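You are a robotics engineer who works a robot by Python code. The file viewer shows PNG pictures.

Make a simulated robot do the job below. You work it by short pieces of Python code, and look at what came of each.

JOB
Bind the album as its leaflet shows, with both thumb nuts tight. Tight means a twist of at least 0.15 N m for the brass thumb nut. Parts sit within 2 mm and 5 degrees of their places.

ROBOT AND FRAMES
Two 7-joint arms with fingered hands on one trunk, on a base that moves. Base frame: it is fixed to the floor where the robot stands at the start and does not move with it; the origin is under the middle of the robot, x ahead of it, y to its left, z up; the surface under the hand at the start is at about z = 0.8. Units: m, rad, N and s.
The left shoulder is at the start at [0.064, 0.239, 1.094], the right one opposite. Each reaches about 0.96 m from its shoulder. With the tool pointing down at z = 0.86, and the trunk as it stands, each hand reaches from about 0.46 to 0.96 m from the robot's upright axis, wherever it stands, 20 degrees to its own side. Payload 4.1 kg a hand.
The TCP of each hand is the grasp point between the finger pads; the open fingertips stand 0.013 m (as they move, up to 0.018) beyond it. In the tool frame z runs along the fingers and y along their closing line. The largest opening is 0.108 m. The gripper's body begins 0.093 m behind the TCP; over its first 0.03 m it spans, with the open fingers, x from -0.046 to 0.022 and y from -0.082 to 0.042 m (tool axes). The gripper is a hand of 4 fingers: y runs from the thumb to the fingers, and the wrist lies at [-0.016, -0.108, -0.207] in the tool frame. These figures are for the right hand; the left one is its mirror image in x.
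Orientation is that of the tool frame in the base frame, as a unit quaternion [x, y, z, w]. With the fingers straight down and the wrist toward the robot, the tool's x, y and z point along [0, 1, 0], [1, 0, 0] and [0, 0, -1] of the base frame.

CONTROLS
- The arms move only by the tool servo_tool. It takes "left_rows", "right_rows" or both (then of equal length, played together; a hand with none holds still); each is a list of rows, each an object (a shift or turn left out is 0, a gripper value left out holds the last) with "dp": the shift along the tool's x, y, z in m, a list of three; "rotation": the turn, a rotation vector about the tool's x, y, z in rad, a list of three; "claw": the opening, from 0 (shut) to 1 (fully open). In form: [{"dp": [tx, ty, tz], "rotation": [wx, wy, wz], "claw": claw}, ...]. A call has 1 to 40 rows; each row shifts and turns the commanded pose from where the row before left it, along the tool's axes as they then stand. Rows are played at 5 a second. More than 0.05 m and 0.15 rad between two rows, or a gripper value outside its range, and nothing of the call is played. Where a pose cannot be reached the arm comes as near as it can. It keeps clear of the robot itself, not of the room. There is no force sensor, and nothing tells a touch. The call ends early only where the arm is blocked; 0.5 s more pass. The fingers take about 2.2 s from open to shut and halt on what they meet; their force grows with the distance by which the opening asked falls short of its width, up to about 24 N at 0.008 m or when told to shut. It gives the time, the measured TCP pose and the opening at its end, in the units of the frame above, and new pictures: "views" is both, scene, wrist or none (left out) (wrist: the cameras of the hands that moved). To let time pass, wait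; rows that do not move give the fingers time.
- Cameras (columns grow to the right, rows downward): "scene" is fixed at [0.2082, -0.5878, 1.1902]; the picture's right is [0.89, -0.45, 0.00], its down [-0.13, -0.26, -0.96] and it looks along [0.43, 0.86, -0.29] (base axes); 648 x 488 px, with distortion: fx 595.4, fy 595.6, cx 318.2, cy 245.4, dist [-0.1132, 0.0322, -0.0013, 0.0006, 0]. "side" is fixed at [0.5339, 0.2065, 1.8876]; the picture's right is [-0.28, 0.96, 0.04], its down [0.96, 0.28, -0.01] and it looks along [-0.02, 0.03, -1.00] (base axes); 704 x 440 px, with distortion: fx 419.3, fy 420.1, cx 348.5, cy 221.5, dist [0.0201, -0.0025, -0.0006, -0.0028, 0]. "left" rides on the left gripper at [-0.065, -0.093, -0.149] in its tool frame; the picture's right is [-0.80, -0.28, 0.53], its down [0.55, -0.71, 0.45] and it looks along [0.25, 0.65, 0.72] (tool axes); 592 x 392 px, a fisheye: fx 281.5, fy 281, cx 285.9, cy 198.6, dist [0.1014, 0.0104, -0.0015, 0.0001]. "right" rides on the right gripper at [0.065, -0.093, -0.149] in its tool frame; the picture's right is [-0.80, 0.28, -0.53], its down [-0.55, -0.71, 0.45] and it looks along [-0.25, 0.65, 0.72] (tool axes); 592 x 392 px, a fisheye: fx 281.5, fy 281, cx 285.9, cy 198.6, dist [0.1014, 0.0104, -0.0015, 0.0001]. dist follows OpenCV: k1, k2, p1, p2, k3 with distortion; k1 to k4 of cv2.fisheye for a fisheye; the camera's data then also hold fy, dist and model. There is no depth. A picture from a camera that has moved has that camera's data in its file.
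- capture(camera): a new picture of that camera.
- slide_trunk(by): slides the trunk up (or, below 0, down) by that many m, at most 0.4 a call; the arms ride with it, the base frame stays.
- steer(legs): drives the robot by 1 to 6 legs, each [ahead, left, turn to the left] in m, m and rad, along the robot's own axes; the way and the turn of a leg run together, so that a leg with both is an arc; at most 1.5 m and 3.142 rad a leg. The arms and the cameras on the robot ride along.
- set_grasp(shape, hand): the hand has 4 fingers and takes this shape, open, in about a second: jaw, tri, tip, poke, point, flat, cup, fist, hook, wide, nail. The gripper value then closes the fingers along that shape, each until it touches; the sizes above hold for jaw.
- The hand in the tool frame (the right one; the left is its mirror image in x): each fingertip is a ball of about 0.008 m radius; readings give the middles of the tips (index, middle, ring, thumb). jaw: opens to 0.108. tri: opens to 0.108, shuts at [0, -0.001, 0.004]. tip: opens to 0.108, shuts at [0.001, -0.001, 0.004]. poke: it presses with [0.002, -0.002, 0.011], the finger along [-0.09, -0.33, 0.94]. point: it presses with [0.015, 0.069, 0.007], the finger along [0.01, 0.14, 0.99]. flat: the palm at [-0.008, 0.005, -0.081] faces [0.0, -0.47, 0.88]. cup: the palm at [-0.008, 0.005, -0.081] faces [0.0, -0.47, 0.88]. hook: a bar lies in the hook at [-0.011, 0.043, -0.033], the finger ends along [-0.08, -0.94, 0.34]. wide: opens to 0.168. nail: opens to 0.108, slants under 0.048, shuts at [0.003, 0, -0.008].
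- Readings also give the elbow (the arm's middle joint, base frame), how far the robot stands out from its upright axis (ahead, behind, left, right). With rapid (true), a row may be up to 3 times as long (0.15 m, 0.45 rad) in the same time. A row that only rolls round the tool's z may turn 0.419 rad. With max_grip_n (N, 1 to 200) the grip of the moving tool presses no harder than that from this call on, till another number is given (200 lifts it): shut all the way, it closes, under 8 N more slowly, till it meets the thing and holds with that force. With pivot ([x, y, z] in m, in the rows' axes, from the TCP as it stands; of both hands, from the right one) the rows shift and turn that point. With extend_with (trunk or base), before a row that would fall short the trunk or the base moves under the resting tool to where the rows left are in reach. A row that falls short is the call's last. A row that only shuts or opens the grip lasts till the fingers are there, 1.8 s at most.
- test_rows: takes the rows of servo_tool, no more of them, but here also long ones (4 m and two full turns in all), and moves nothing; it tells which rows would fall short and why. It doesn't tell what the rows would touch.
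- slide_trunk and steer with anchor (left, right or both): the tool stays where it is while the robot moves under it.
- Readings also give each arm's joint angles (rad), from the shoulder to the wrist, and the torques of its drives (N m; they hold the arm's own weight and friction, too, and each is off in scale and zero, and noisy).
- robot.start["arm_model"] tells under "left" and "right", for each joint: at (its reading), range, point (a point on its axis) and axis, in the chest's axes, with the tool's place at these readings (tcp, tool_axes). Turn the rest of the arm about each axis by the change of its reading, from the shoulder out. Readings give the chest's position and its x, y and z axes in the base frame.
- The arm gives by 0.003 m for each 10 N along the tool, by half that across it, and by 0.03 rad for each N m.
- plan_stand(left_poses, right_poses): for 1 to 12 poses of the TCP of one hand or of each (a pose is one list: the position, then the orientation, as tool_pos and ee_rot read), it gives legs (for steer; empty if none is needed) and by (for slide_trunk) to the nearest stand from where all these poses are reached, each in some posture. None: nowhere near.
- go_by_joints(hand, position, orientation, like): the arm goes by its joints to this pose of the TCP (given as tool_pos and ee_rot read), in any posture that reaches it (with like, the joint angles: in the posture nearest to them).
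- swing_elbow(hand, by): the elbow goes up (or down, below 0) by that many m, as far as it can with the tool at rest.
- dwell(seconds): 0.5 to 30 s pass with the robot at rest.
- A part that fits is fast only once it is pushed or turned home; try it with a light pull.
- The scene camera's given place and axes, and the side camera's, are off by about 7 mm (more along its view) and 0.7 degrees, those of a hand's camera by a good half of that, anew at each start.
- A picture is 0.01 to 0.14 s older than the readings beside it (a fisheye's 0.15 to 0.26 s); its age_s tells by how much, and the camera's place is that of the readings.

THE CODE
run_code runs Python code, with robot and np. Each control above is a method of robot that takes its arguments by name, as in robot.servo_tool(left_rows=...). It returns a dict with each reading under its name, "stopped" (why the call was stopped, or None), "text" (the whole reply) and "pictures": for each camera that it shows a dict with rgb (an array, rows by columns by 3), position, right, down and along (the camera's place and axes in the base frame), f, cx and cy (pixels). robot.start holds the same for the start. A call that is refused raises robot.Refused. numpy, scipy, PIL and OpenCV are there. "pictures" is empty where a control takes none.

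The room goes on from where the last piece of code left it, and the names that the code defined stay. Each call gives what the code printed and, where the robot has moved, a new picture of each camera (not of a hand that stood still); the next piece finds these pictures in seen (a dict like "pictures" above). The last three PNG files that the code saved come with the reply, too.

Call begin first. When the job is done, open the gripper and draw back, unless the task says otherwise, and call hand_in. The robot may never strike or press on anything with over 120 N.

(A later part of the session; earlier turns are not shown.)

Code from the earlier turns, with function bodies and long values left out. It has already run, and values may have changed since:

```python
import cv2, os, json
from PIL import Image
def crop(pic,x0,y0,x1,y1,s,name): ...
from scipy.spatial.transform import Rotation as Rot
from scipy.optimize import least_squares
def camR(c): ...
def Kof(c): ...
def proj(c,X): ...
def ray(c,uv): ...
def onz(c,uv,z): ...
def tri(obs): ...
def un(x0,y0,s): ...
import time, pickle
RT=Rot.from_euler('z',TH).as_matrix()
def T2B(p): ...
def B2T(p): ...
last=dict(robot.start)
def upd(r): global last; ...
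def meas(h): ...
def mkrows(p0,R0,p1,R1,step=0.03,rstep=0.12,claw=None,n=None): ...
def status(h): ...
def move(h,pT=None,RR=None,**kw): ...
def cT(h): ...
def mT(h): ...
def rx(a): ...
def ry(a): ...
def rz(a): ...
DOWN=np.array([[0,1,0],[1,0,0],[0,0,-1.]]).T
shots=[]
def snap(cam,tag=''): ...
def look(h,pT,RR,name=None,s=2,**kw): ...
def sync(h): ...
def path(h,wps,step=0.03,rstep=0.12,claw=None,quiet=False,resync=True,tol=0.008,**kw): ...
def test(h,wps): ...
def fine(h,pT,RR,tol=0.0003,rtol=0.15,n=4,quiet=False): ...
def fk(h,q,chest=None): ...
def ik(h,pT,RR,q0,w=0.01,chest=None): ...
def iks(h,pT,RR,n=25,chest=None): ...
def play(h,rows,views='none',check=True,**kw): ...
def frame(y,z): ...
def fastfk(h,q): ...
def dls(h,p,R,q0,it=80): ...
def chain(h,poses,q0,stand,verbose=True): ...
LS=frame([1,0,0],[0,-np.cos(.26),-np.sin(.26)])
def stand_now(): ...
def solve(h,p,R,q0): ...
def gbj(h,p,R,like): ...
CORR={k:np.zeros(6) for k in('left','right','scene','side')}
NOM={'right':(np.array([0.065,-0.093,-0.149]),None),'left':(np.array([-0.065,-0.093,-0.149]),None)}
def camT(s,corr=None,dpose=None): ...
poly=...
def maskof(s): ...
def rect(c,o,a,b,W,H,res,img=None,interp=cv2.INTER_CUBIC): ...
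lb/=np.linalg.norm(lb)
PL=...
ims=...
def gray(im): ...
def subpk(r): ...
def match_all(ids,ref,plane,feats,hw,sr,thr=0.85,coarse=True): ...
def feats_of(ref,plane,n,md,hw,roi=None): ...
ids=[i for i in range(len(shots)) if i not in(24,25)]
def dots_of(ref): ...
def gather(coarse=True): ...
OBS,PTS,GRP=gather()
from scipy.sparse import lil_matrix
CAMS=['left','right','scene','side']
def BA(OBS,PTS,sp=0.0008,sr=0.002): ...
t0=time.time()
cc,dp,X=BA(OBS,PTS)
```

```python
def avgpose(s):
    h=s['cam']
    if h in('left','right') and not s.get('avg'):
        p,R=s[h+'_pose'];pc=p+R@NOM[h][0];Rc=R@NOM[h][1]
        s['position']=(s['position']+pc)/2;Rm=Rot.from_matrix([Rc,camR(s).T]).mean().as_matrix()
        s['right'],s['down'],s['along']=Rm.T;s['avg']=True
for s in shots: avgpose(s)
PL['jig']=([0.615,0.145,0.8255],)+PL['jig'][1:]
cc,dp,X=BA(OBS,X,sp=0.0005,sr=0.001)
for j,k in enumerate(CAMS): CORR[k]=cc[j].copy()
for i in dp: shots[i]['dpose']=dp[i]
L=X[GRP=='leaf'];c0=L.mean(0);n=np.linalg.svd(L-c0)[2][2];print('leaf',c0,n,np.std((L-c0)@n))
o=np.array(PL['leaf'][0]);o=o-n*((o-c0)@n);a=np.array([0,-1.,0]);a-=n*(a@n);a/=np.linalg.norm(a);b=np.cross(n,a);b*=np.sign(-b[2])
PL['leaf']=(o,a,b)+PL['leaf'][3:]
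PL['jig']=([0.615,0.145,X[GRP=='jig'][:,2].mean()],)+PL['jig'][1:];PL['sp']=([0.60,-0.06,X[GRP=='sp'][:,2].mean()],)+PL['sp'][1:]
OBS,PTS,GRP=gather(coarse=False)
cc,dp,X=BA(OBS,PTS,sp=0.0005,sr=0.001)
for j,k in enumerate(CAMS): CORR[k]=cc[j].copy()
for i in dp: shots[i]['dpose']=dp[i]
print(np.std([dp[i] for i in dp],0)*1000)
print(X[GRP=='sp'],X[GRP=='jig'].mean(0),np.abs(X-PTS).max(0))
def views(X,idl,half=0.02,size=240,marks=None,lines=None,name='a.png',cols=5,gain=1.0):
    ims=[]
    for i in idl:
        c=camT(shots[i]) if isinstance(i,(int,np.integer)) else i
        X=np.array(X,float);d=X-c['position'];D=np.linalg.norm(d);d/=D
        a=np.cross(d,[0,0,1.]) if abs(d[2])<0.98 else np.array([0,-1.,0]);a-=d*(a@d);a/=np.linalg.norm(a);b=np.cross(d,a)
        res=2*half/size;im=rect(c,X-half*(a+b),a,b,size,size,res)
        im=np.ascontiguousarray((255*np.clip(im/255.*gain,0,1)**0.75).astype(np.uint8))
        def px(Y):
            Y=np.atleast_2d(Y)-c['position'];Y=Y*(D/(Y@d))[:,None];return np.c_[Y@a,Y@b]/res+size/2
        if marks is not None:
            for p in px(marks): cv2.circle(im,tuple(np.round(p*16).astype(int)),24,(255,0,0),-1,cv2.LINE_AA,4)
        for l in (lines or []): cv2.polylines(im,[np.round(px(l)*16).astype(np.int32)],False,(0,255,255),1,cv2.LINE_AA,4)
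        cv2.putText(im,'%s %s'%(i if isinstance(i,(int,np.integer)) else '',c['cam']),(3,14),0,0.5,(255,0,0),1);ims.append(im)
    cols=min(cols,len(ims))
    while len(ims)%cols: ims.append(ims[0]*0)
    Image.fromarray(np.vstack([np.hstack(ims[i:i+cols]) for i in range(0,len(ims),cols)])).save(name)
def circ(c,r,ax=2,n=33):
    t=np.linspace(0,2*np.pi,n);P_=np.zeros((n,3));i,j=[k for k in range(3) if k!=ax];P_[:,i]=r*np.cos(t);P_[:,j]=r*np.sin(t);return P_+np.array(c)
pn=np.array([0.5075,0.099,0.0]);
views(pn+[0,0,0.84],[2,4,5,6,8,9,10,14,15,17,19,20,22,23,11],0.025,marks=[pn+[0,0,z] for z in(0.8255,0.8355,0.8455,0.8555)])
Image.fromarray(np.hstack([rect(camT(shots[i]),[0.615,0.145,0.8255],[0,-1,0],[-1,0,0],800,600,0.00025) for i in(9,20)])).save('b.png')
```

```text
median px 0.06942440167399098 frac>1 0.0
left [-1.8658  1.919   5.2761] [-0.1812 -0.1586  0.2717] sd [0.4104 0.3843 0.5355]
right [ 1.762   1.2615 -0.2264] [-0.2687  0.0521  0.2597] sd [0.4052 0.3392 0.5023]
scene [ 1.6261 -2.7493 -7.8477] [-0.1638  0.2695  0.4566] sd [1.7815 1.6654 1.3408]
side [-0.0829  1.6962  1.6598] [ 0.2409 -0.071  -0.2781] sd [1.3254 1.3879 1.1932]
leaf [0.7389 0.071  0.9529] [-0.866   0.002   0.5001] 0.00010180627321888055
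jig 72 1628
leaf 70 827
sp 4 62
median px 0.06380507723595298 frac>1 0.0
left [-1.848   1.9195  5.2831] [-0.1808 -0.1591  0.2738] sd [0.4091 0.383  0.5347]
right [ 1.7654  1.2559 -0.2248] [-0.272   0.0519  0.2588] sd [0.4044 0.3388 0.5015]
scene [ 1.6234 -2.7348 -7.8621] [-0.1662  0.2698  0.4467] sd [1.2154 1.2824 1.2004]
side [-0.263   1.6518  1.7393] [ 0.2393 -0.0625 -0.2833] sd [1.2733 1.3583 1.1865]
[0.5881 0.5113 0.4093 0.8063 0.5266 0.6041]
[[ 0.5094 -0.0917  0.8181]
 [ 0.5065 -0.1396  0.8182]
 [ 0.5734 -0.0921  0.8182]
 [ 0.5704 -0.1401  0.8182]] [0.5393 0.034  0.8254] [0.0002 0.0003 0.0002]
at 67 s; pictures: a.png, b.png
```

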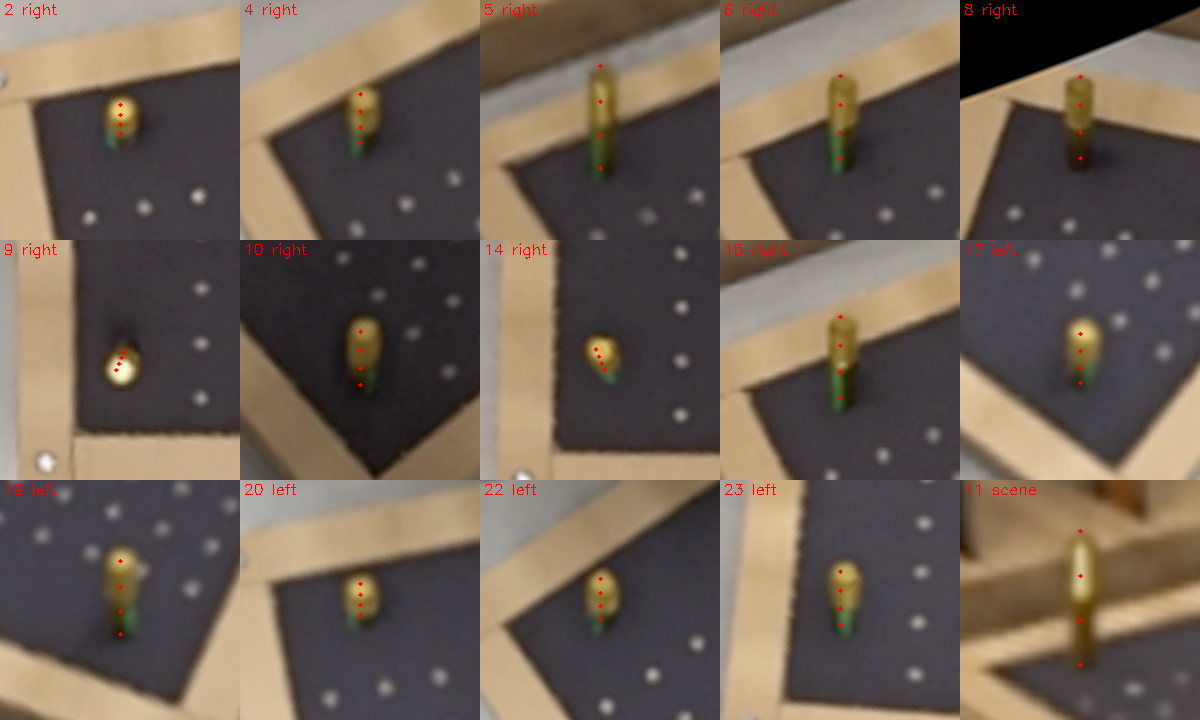

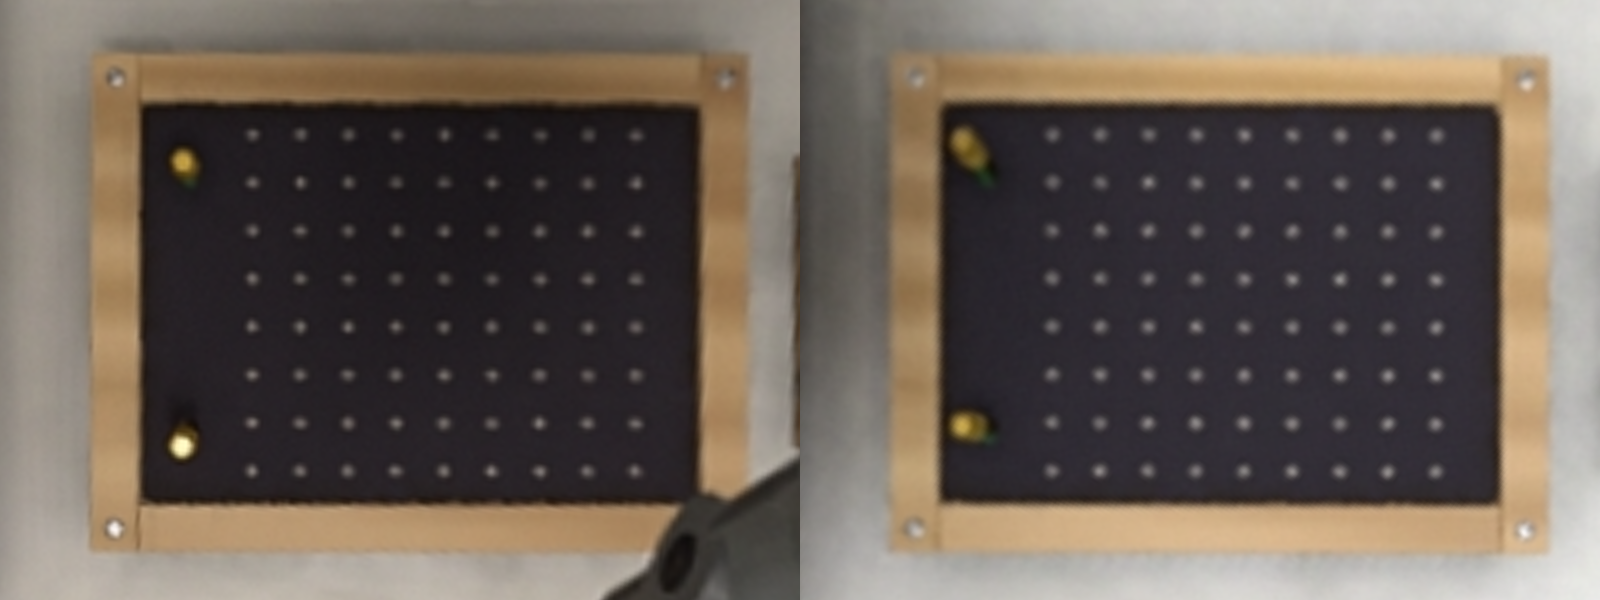

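```python
POST={'n':np.array([0.5072,0.0988]),'f':np.array([0.5712,0.0988])}
def postlines(p): return [circ([*p,0.8254],0.003),circ([*p,0.8505],0.003),circ([*p,0.854],0.0017)]
views([*POST['n'],0.843],[5,6,8,15,9,20,22,11],0.018,300,name='a.png',cols=4)
views([*POST['f'],0.843],[5,6,8,15,9,20,22,11],0.018,300,lines=postlines(POST['f']),name='b.png',cols=4)
def cardlines(u,v0=0.166,z1=0.904,t=0.003):
    return [np.array([[u+d,v0,z1],[u+d,v0+.14,z1],[u+d,v0+.14,z1-.1],[u+d,v0,z1-.1],[u+d,v0,z1]]) for d in(-t/2,t/2)]
CU={'purple':0.4745,'black':0.5205,'orange':0.5665,'green':0.6125}
views([0.545,0.235,0.88],[3,4,5,16,18,11],0.115,500,lines=sum([cardlines(u) for u in CU.values()],[]),name='c.png',cols=3)
```

```text
at 67 s; pictures: a.png, b.png, c.png
```

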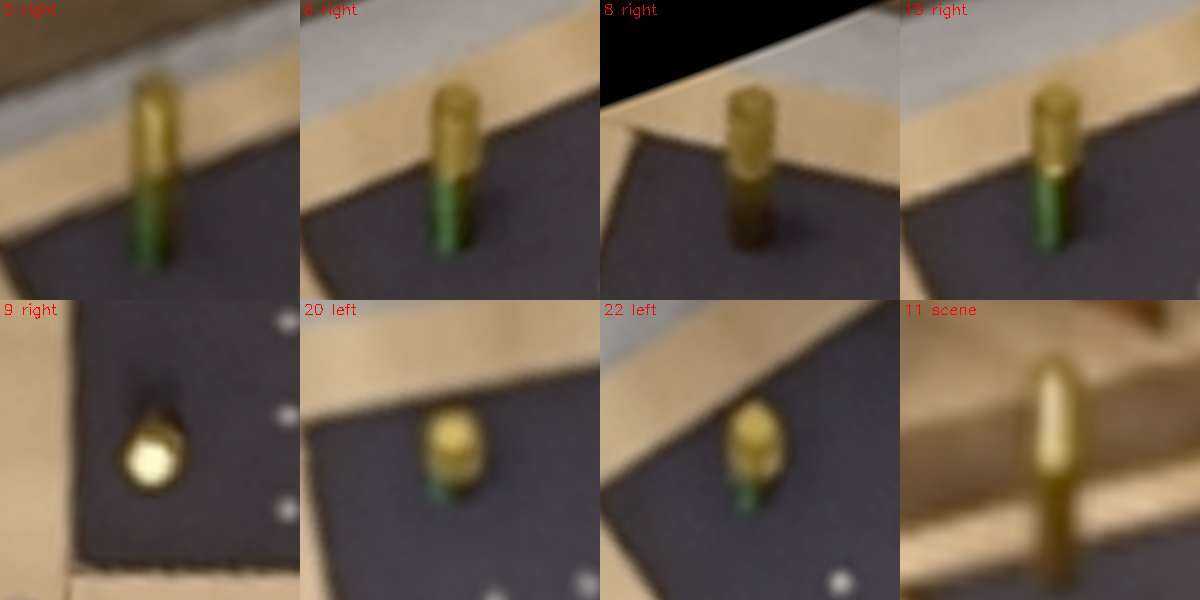

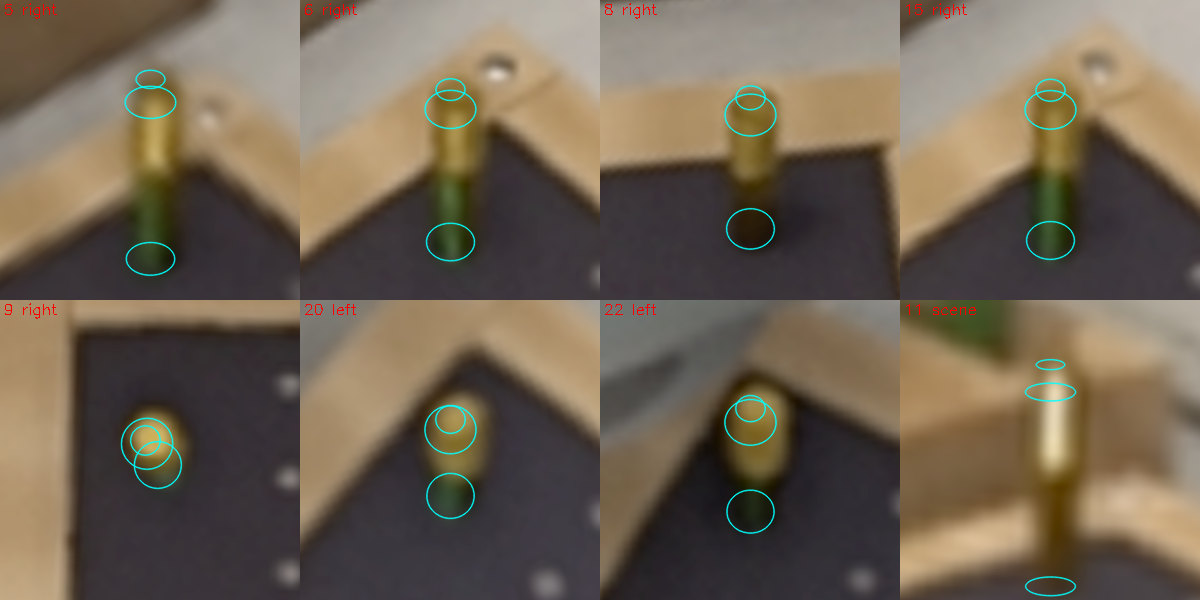

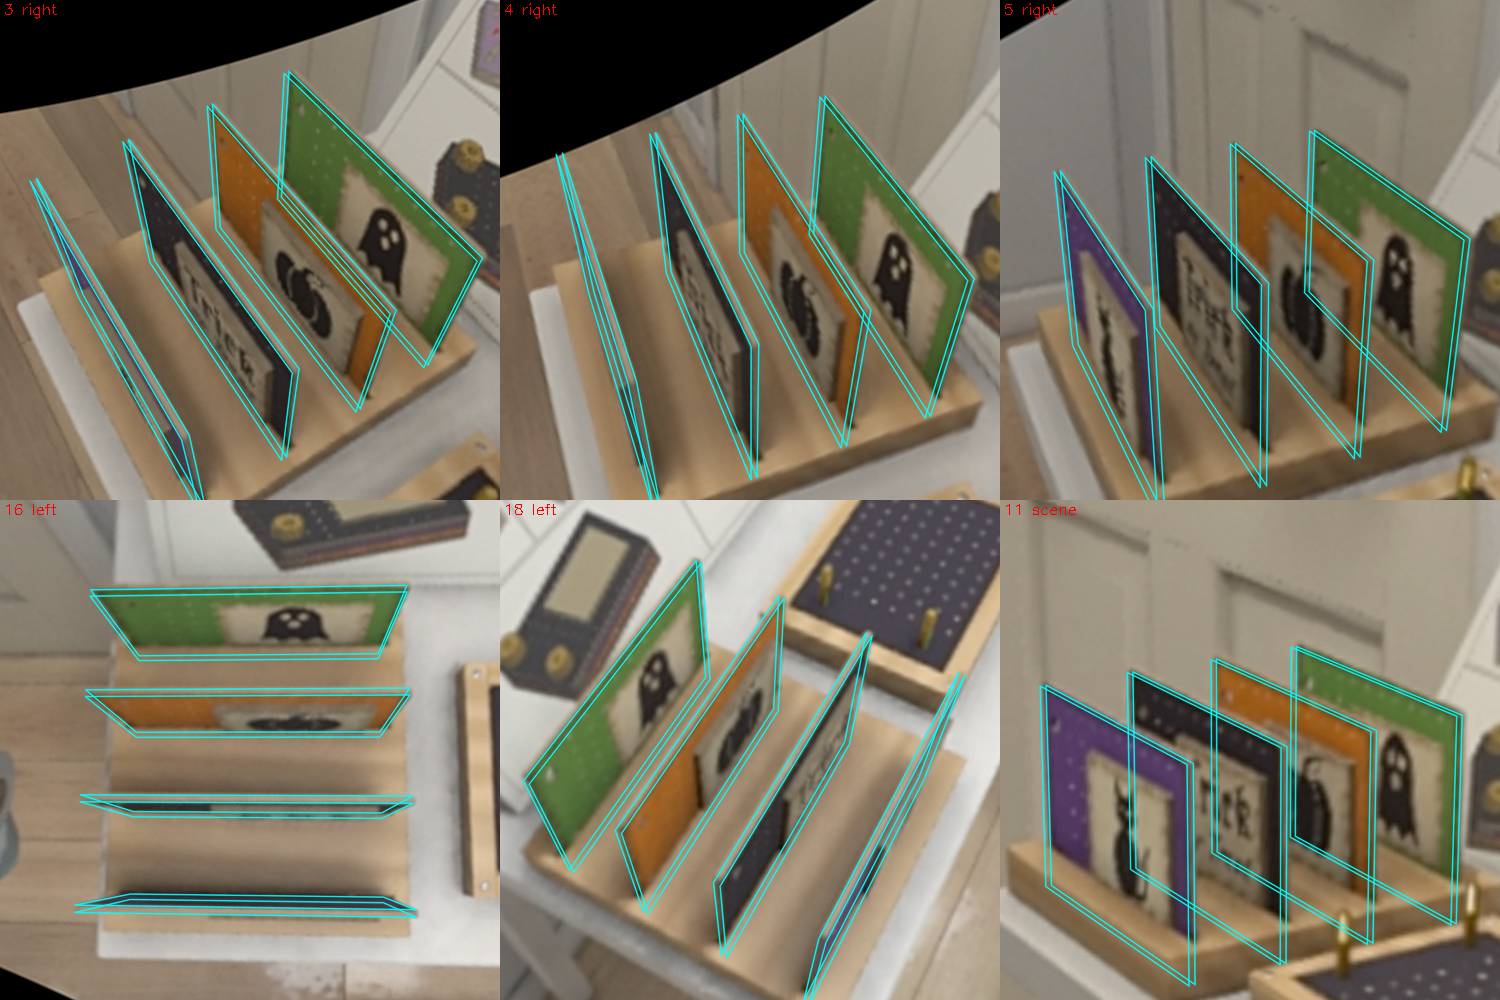

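```python
from scipy.ndimage import map_coordinates,gaussian_filter1d
def samp(c,X,img=None):
    uv=proj(c,X);im=c['rgb'].astype(float) if img is None else img
    if im.ndim==2: return map_coordinates(im,[uv[:,1],uv[:,0]],order=3,mode='nearest')
    return np.stack([map_coordinates(im[...,k],[uv[:,1],uv[:,0]],order=3,mode='nearest') for k in range(3)],1)
def fitpost(p,idl,zs=(0.845,0.847,0.849),verbose=True):
    A_=[];b_=[];ws=[]
    for i in idl:
        c=camT(shots[i]);d=np.r_[p,0.847]-c['position'];a=np.cross(d,[0,0,1.]);a/=np.linalg.norm(a)
        t=np.arange(-0.006,0.00601,0.0001)
        pr=np.mean([samp(c,np.r_[p,z]+t[:,None]*a) for z in zs],0)
        g=np.linalg.norm(np.gradient(pr,axis=0),axis=1)
        def edge(m):
            k=np.argmax(g*m);w=np.maximum(g[k-8:k+9]-0.5*g[k],0);return (t[k-8:k+9]*w).sum()/w.sum()
        e0=edge((t<-0.002)&(t>-0.0045));e1=edge((t>0.002)&(t<0.0045))
        A_.append(a[:2]);b_.append((e0+e1)/2);ws.append(e1-e0)
    A_=np.array(A_);b_=np.array(b_);x=least_squares(lambda x:(A_@x-b_)*1e4,[0,0],loss='cauchy',f_scale=1.5,x_scale=1e-3).x
    if verbose: print(p+x,'res',np.round((A_@x-b_)*1000,2),'width',np.round(np.array(ws)*1000,1))
    return p+x
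for k in'nf':
    for it in range(2): POST[k]=fitpost(POST[k],[0,2,3,4,5,6,8,10,13,14,15,17,19,20,22,23],verbose=it)
print(np.linalg.norm(POST['n']-POST['f']))
D=X[GRP=='jig'];r0=D[np.abs(D[:,1]-D[:,1].max())<0.004];print(r0[np.argsort(r0[:,0])])
for k,(a,b) in{'nut1':((513,360),(1107,232)),'nut2':((599,307),None)}.items(): pass
views([0.734,-0.17,0.808],[5,6,7,8,13,21,11,12],0.025,300,name='a.png',cols=4,lines=[circ([0.734,-0.17,z],0.011) for z in(0.80,0.812)])
views([0.806,-0.177,0.808],[5,6,7,8,13,21,11,12],0.025,300,name='b.png',cols=4,lines=[circ([0.806,-0.177,z],0.011) for z in(0.80,0.812)])
```

```text
[0.5075 0.098 ] res [-0.01  0.05  0.06 -0.3   0.12 -0.44  0.07  0.08 -0.15  0.03 -0.45 -0.07 -0.63 -0.27  0.14 -0.05] width [6.  4.4 5.4 5.5 5.9 6.9 5.9 6.4 5.7 3.7 6.9 6.  7.5 5.9 6.3 5.5]
[0.5705 0.0984] res [-0.87 -0.94 -0.29  0.54  0.18  0.15 -0.9  -0.   -1.05 -0.61  0.06  0.24  0.56 -0.8  -0.96 -0.43] width [5.5 5.7 5.9 8.7 4.2 3.9 5.9 6.  6.  5.9 3.8 6.2 6.2 6.3 6.2 4.7]
0.0630819070351305
[[0.4975 0.0821 0.8254]
 [0.5094 0.0819 0.8255]
 [0.5215 0.0821 0.8254]
 [0.5335 0.082  0.8254]
 [0.5455 0.0821 0.8254]
 [0.5576 0.082  0.8254]
 [0.5696 0.082  0.8254]
 [0.5815 0.0818 0.8255]]
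at 67 s; pictures: a.png, b.png
```

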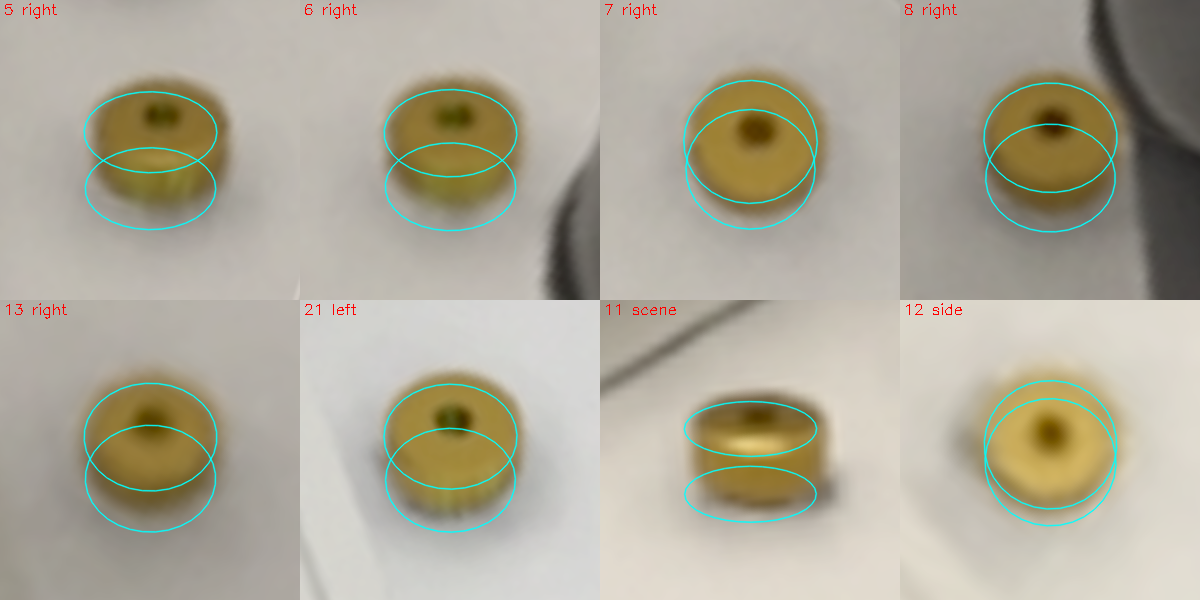

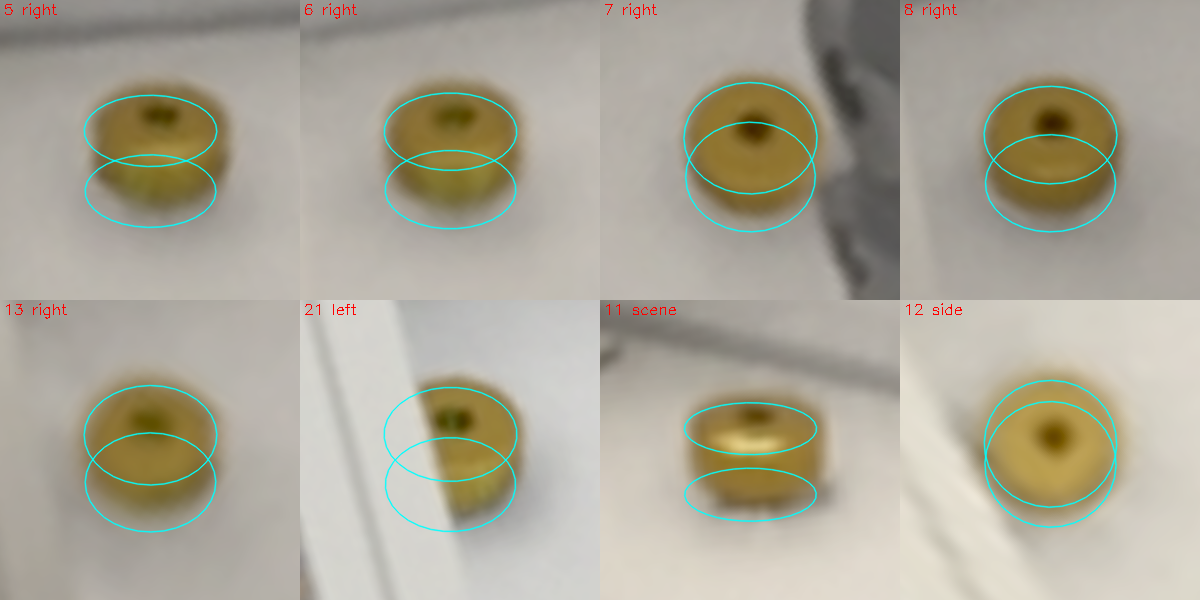

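```python
POST={'n':np.array([0.5075,0.0980]),'f':np.array([0.5715,0.0979])}
MAP=dict(X=X.copy(),GRP=GRP.copy())
def grip(h,claw,n=1,**kw):
    r=upd(robot.servo_tool(**{h+'_rows':[{'claw':float(claw)}]*n},**kw));
    print(h,'open',r[h+'_opening'],'tips',np.round(np.array(r[h+'_fingertips'])*1000,1).tolist());return r
W=[([0.55,0.30,1.02],rz(-20)@DOWN),([0.56,0.42,0.98],LS),([0.5665,0.37,0.87],LS)]
print(test('left',W))
path('left',W)
print(B2T(last['left_elbow']))
grip('left',0.15);grip('left',0.15,3)
c=snap('left');crop(c,0,0,592,392,2,'a.png')
c=snap('side');crop(c,360,130,600,300,5,'b.png')
```

```text
every row is in reach
left fingertips at the last pose, as now bent (base frame): [[0.497, 0.527, 0.876], [0.497, 0.532, 0.858], [0.495, 0.54, 0.842], [0.379, 0.497, 0.861]]
left t=72.2 T [0.5651 0.3719 0.8684] err mm [-1.4  1.9 -1.6] deg [-0.3  -0.15  0.05] open 0.1077 q [ 0.12  0.5   0.47  1.7   1.67 -1.36  0.35]
[0.1433 0.431  0.8461]
left open 0.0171 tips [[-9.3, 12.9, 3.7], [10.3, 14.2, 4.2], [26.9, 16.6, -0.1], [0.0, -14.2, 2.3]]
left open 0.0165 tips [[-8.6, 16.6, 4.0], [9.8, 15.2, 3.6], [26.9, 16.6, -0.1], [0.2, -16.0, 3.2]]
at 75 s; pictures: scene, left, side, a.png, b.png
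```

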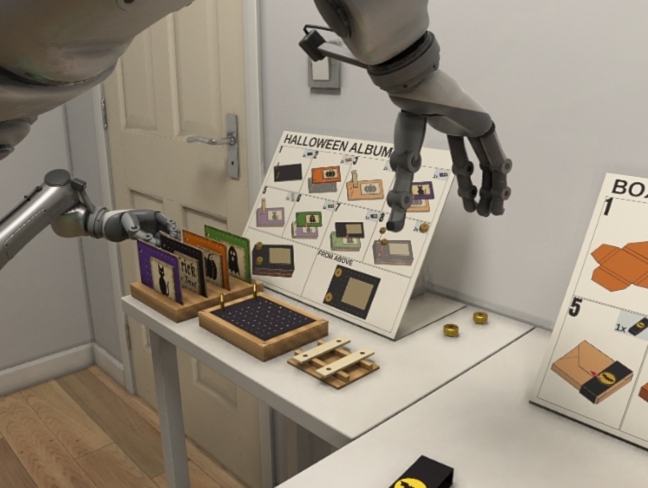

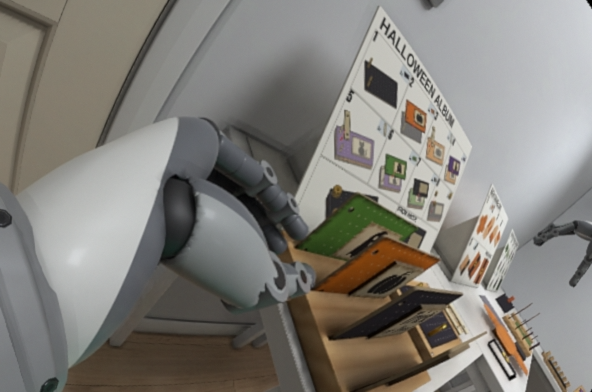

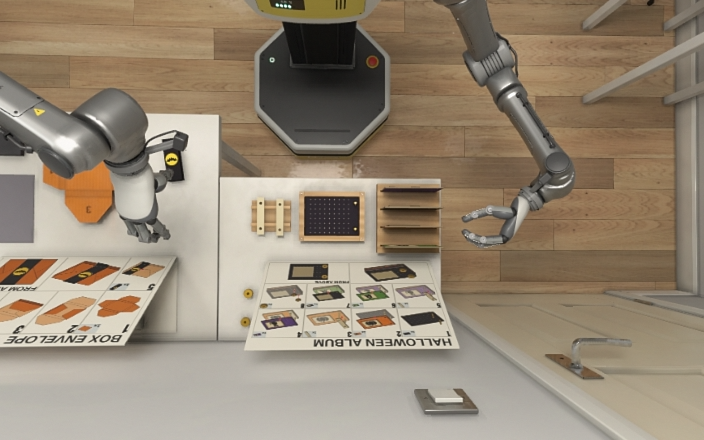

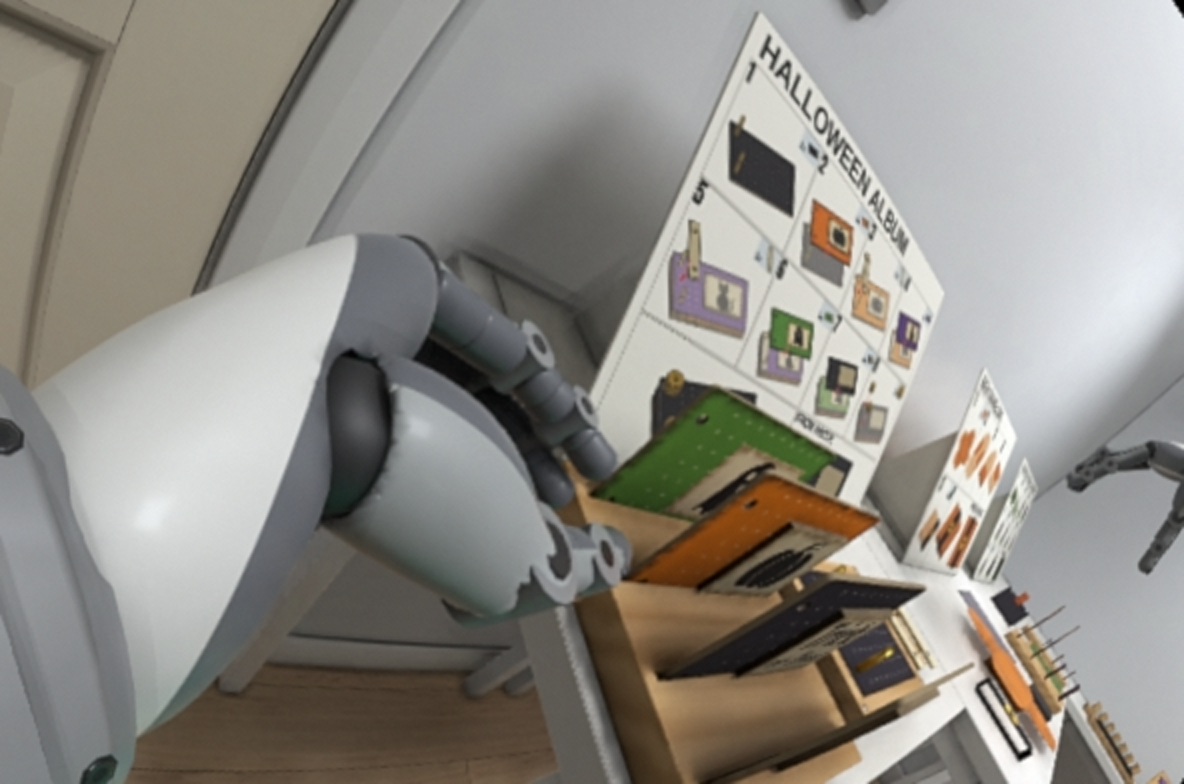

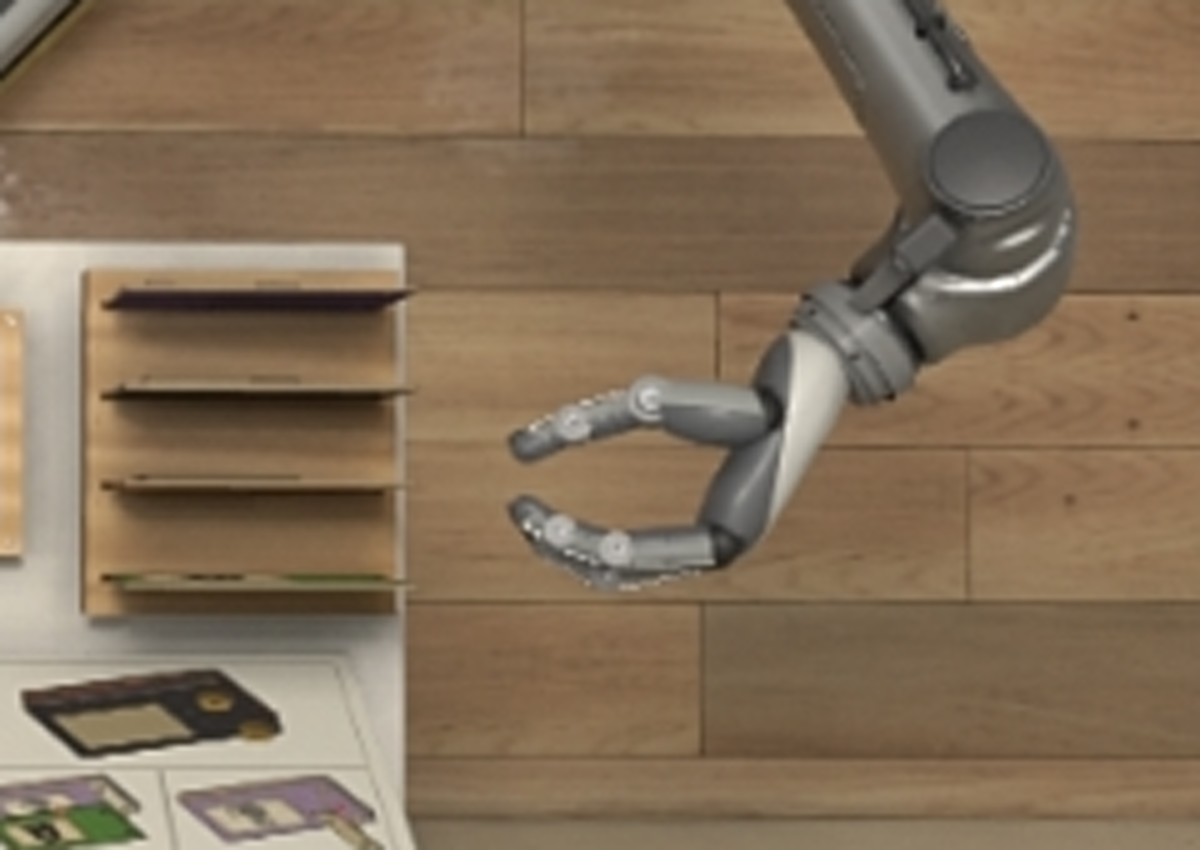

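```python
def mosaic(plane,idl):
    Gs=[];Ms=[]
    for i in idl:
        c=camT(shots[i]);G=gray(rect(c,*plane));M=rect(c,*plane,img=maskof(shots[i]),interp=cv2.INTER_NEAREST)>0
        M=cv2.erode(M.astype(np.uint8),np.ones((5,5),np.uint8))>0
        if M.sum()<500: continue
        Gs.append(np.where(M,G,np.nan))
    ref=np.nanmedian(Gs,0)
    Gs=[g*np.nanmedian(ref/g) for g in Gs]
    return np.nan_to_num(np.nanmedian(Gs,0),nan=128).astype(np.float32)
import warnings;warnings.filterwarnings('ignore')
hand_ids=[i for i in ids if shots[i]['cam'] in('left','right')]
TEX={'leaf':mosaic(PL['leaf'],[0,2,3,4,6,7,8,9,10,13,14,15,16,17,20,21,22,23]),'jig':mosaic(PL['jig'],[0,2,3,4,6,9,10,13,14,15,17,20,21,22,23])}
Image.fromarray(np.clip(TEX['leaf'],0,255).astype(np.uint8)).resize((1120,820),Image.BICUBIC).save('a.png')
c=snap('left');avgpose(c)
views([0.545,0.28,0.87],[c['id']],0.09,800,lines=sum([cardlines(u) for u in CU.values()],[]),name='b.png')
ims=[rect(camT(shots[i]),[0.64,0.19,0.8195],[0,-1,0],[-1,0,0],120,400,0.0005) for i in(0,2,3,4,6,9,10,14,15,21)]
Image.fromarray(np.hstack(ims)).save('c.png')
```

```text
at 75 s; pictures: a.png, b.png, c.png
```

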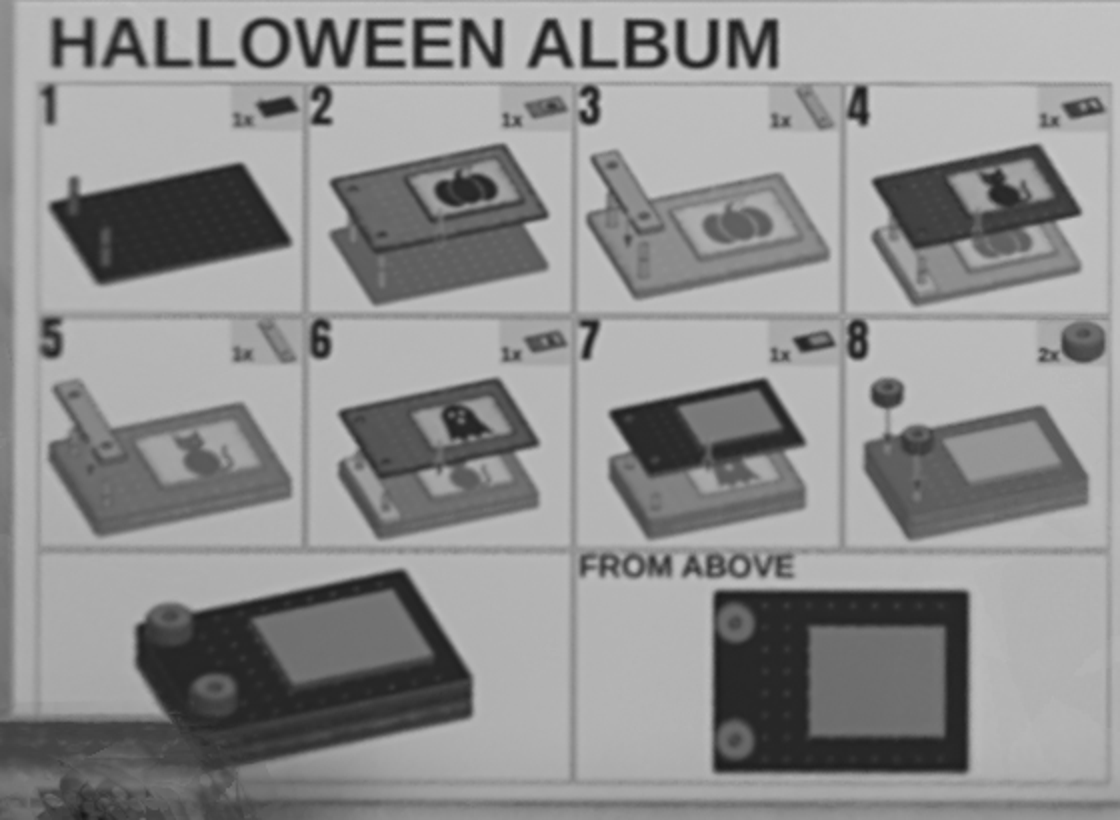

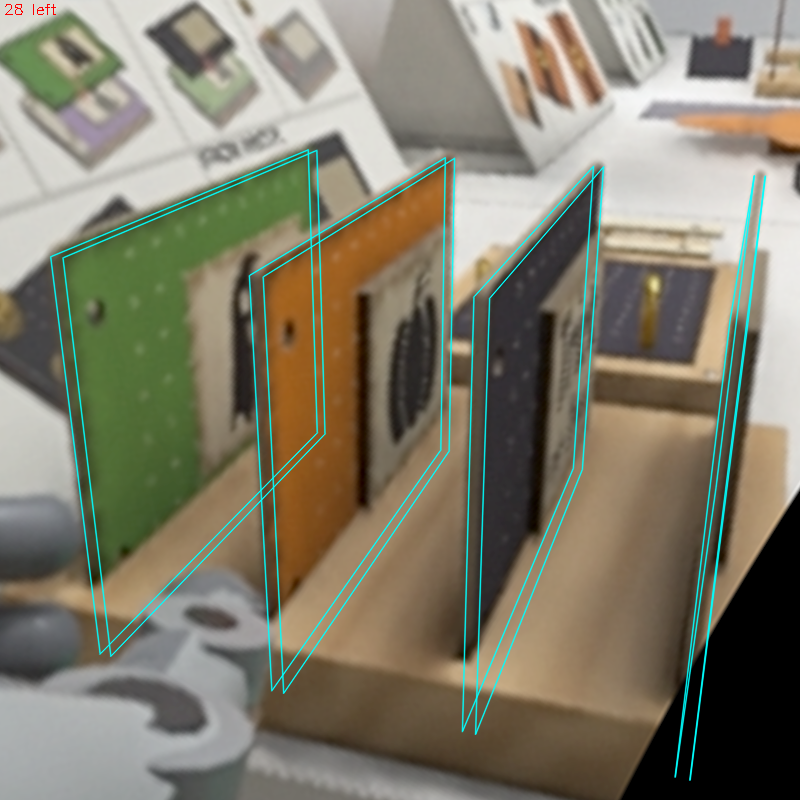

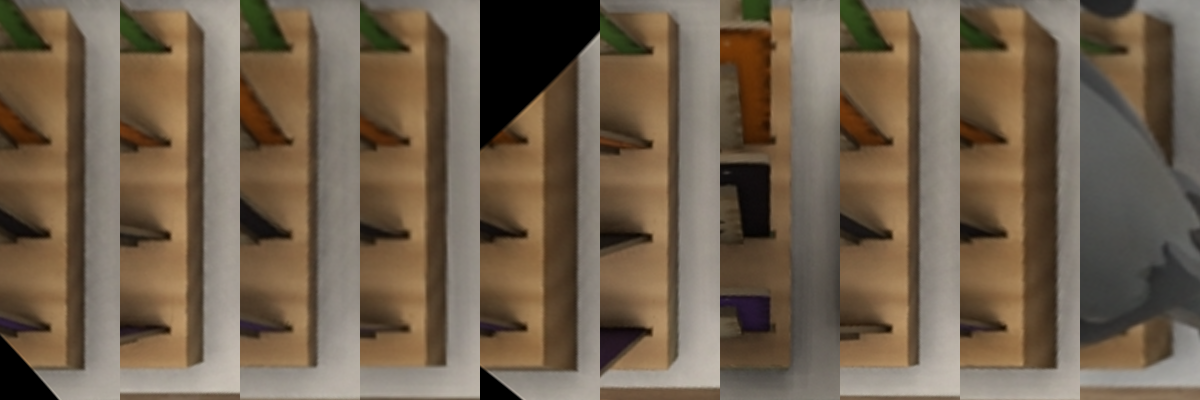

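```python
roi=np.full(TEX['leaf'].shape,255,np.uint8);roi[345:,:150]=0;roi[:13]=0;roi[-13:]=0;roi[:,:14]=0;roi[:,-13:]=0
FEAT={'leaf':(np.round(cv2.goodFeaturesToTrack(TEX['leaf'],160,0.01,14,mask=roi,blockSize=7)[:,0]).astype(int),11)}
fj=dots_of(13);scr=np.array([[58,38],[363,39],[57,264],[362,264]])
FEAT['dots']=(fj,8);FEAT['scr']=(scr,13)
PLN={'leaf':'leaf','dots':'jig','scr':'jig'};USE=['leaf','dots','scr']
def localize(s,use=None,verbose=True,thr=0.9):
    avgpose(s);s['dpose']=np.zeros(6)
    for it in range(2):
        c=camT(s);Xs=[];uvs=[];ws=[];cnt={}
        for g in (use or USE):
            pl=PL[PLN[g]];o,a,b,W,H,res=pl;o,a,b=map(np.array,(o,a,b));f,hw=FEAT[g];sr=6 if it==0 else 3;pad=30
            R0=cv2.GaussianBlur(TEX[PLN[g]],(0,0),0.8)
            G=cv2.copyMakeBorder(cv2.GaussianBlur(gray(rect(c,*pl)),(0,0),1.0),pad,pad,pad,pad,cv2.BORDER_CONSTANT)
            M=cv2.copyMakeBorder(rect(c,*pl,img=np.full(s['rgb'].shape[:2],255,np.uint8),interp=cv2.INTER_NEAREST),pad,pad,pad,pad,cv2.BORDER_CONSTANT)
            for x,y in f:
                Xc,Yc=x+pad,y+pad
                if M[Yc-hw-1:Yc+hw+2,Xc-hw-1:Xc+hw+2].min()==0: continue
                pk=subpk(cv2.matchTemplate(G[Yc-hw-sr:Yc+hw+sr+1,Xc-hw-sr:Xc+hw+sr+1],R0[y-hw:y+hw+1,x-hw:x+hw+1],cv2.TM_CCOEFF_NORMED))
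                if pk is None or pk[2]<(thr if g!='scr' else 0.8): continue
                Xs.append(o+res*(x*a+y*b));uvs.append(proj(c,o+res*((x+pk[0]-sr)*a+(y+pk[1]-sr)*b))[0]);cnt[g]=cnt.get(g,0)+1;ws.append(0.3 if g=='scr' else 0.15)
        if len(Xs)<4:
            if verbose: print('localize: few features',cnt)
            return s
        Xs=np.array(Xs);uvs=np.array(uvs);ws=np.array(ws)[:,None]
        sol=least_squares(lambda d:np.r_[((proj(camT(s,dpose=d*1e-3),Xs)-uvs)/ws).ravel(),d[:3]/0.6,d[3:]/0.9],s['dpose']*1e3,loss='soft_l1',diff_step=None)
        s['dpose']=sol.x*1e-3
    e=np.linalg.norm(proj(camT(s),Xs)-uvs,axis=1);sd=np.sqrt(np.diag(np.linalg.inv(sol.jac.T@sol.jac)))
    if verbose: print('loc',s['cam'],s['id'],cnt,'d mm',np.round(sol.x[:3],2),'mrad',np.round(sol.x[3:],1),'med px %.2f'%np.median(e),'sd',np.round(sd[:3],2))
    return s
def mount(h):
    p,R=NOM[h];x=CORR[h];return p+R@x[:3],R@cv2.Rodrigues(x[3:].copy())[0]
def tcp_of(s):
    c=camT(s);pm,Rm=mount(s['cam']);Rc=camR(c).T;R=Rc@Rm.T;return c['position']-R@pm,R
def see(h,**kw): return localize(snap(h),**kw)
s=localize(shots[28]);print(tcp_of(s)[0],B2T(s['left_pose'][0]))
for i in(14,22):
    old=shots[i]['dpose'].copy();localize(shots[i],use=['leaf']);localize(shots[i],use=['leaf','scr']);localize(shots[i]);print(old*1000)
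fine('left',np.array([0.5668,0.33,0.868]),LS,tol=0.001,rtol=0.3)
move('left',[0.5668,0.290,0.865],LS,step=0.008,resync=False)
s=see('left');print(tcp_of(s)[0])
views([0.5665,0.295,0.865],[s['id']],0.05,800,lines=cardlines(CU['orange']),name='a.png')
c=snap('side');crop(c,360,130,600,300,5,'b.png')
```

```text
loc left 28 {'leaf': 103} d mm [-0.22 -0.39  0.79] mrad [ 0.  -1.4 -0.1] med px 0.11 sd [0.16 0.1  0.13]
[0.5648 0.3709 0.8686] [0.5653 0.3714 0.8684]
loc right 14 {'leaf': 80} d mm [-0.26 -1.14  0.58] mrad [ 2.8  0.4 -0.4] med px 0.05 sd [0.05 0.12 0.16]
loc right 14 {'leaf': 80, 'scr': 2} d mm [-0.27 -1.13  0.6 ] mrad [ 2.7  0.4 -0.4] med px 0.05 sd [0.05 0.11 0.16]
loc right 14 {'leaf': 80, 'dots': 72, 'scr': 2} d mm [-0.29 -1.1   0.63] mrad [ 2.6  0.5 -0.6] med px 0.06 sd [0.03 0.04 0.08]
[-0.3339 -1.0312  0.5452  1.8068 -0.0224 -0.88  ]
loc left 22 {'leaf': 59} d mm [ 0.31 -0.08  0.88] mrad [ 0.5 -0.6 -1.6] med px 0.09 sd [0.07 0.16 0.16]
loc left 22 {'leaf': 59, 'scr': 3} d mm [ 0.31 -0.1   0.85] mrad [ 0.5 -0.7 -1.5] med px 0.09 sd [0.07 0.12 0.15]
loc left 22 {'leaf': 59, 'dots': 72, 'scr': 3} d mm [ 0.29 -0.16  0.73] mrad [ 0.7 -1.3 -1.2] med px 0.09 sd [0.03 0.04 0.1 ]
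[ 0.294  -0.1736  0.797   0.7463 -0.9584 -1.0563]
fine 3 left t=78.1 T [0.5667 0.3309 0.8678] err mm [-0.1  0.9 -0.2] deg [ 0.07 -0.11  0.19] open 0.0165 q [ 0.1   0.45  0.41  1.8   1.61 -1.31  0.4 ]
left t=79.8 T [0.5664 0.2898 0.8667] err mm [-0.4 -0.2  1.7] deg [ 0.07 -0.11  0.19] open 0.0165 q [ 0.09  0.39  0.36  1.88  1.53 -1.27  0.45]
loc left 29 {'leaf': 125} d mm [-0.29  1.04  0.19] mrad [ 0.6 -2.6 -1.4] med px 0.10 sd [0.15 0.08 0.1 ]
[0.566  0.291  0.8664]
at 80 s; pictures: scene, left, side, a.png, b.png
```

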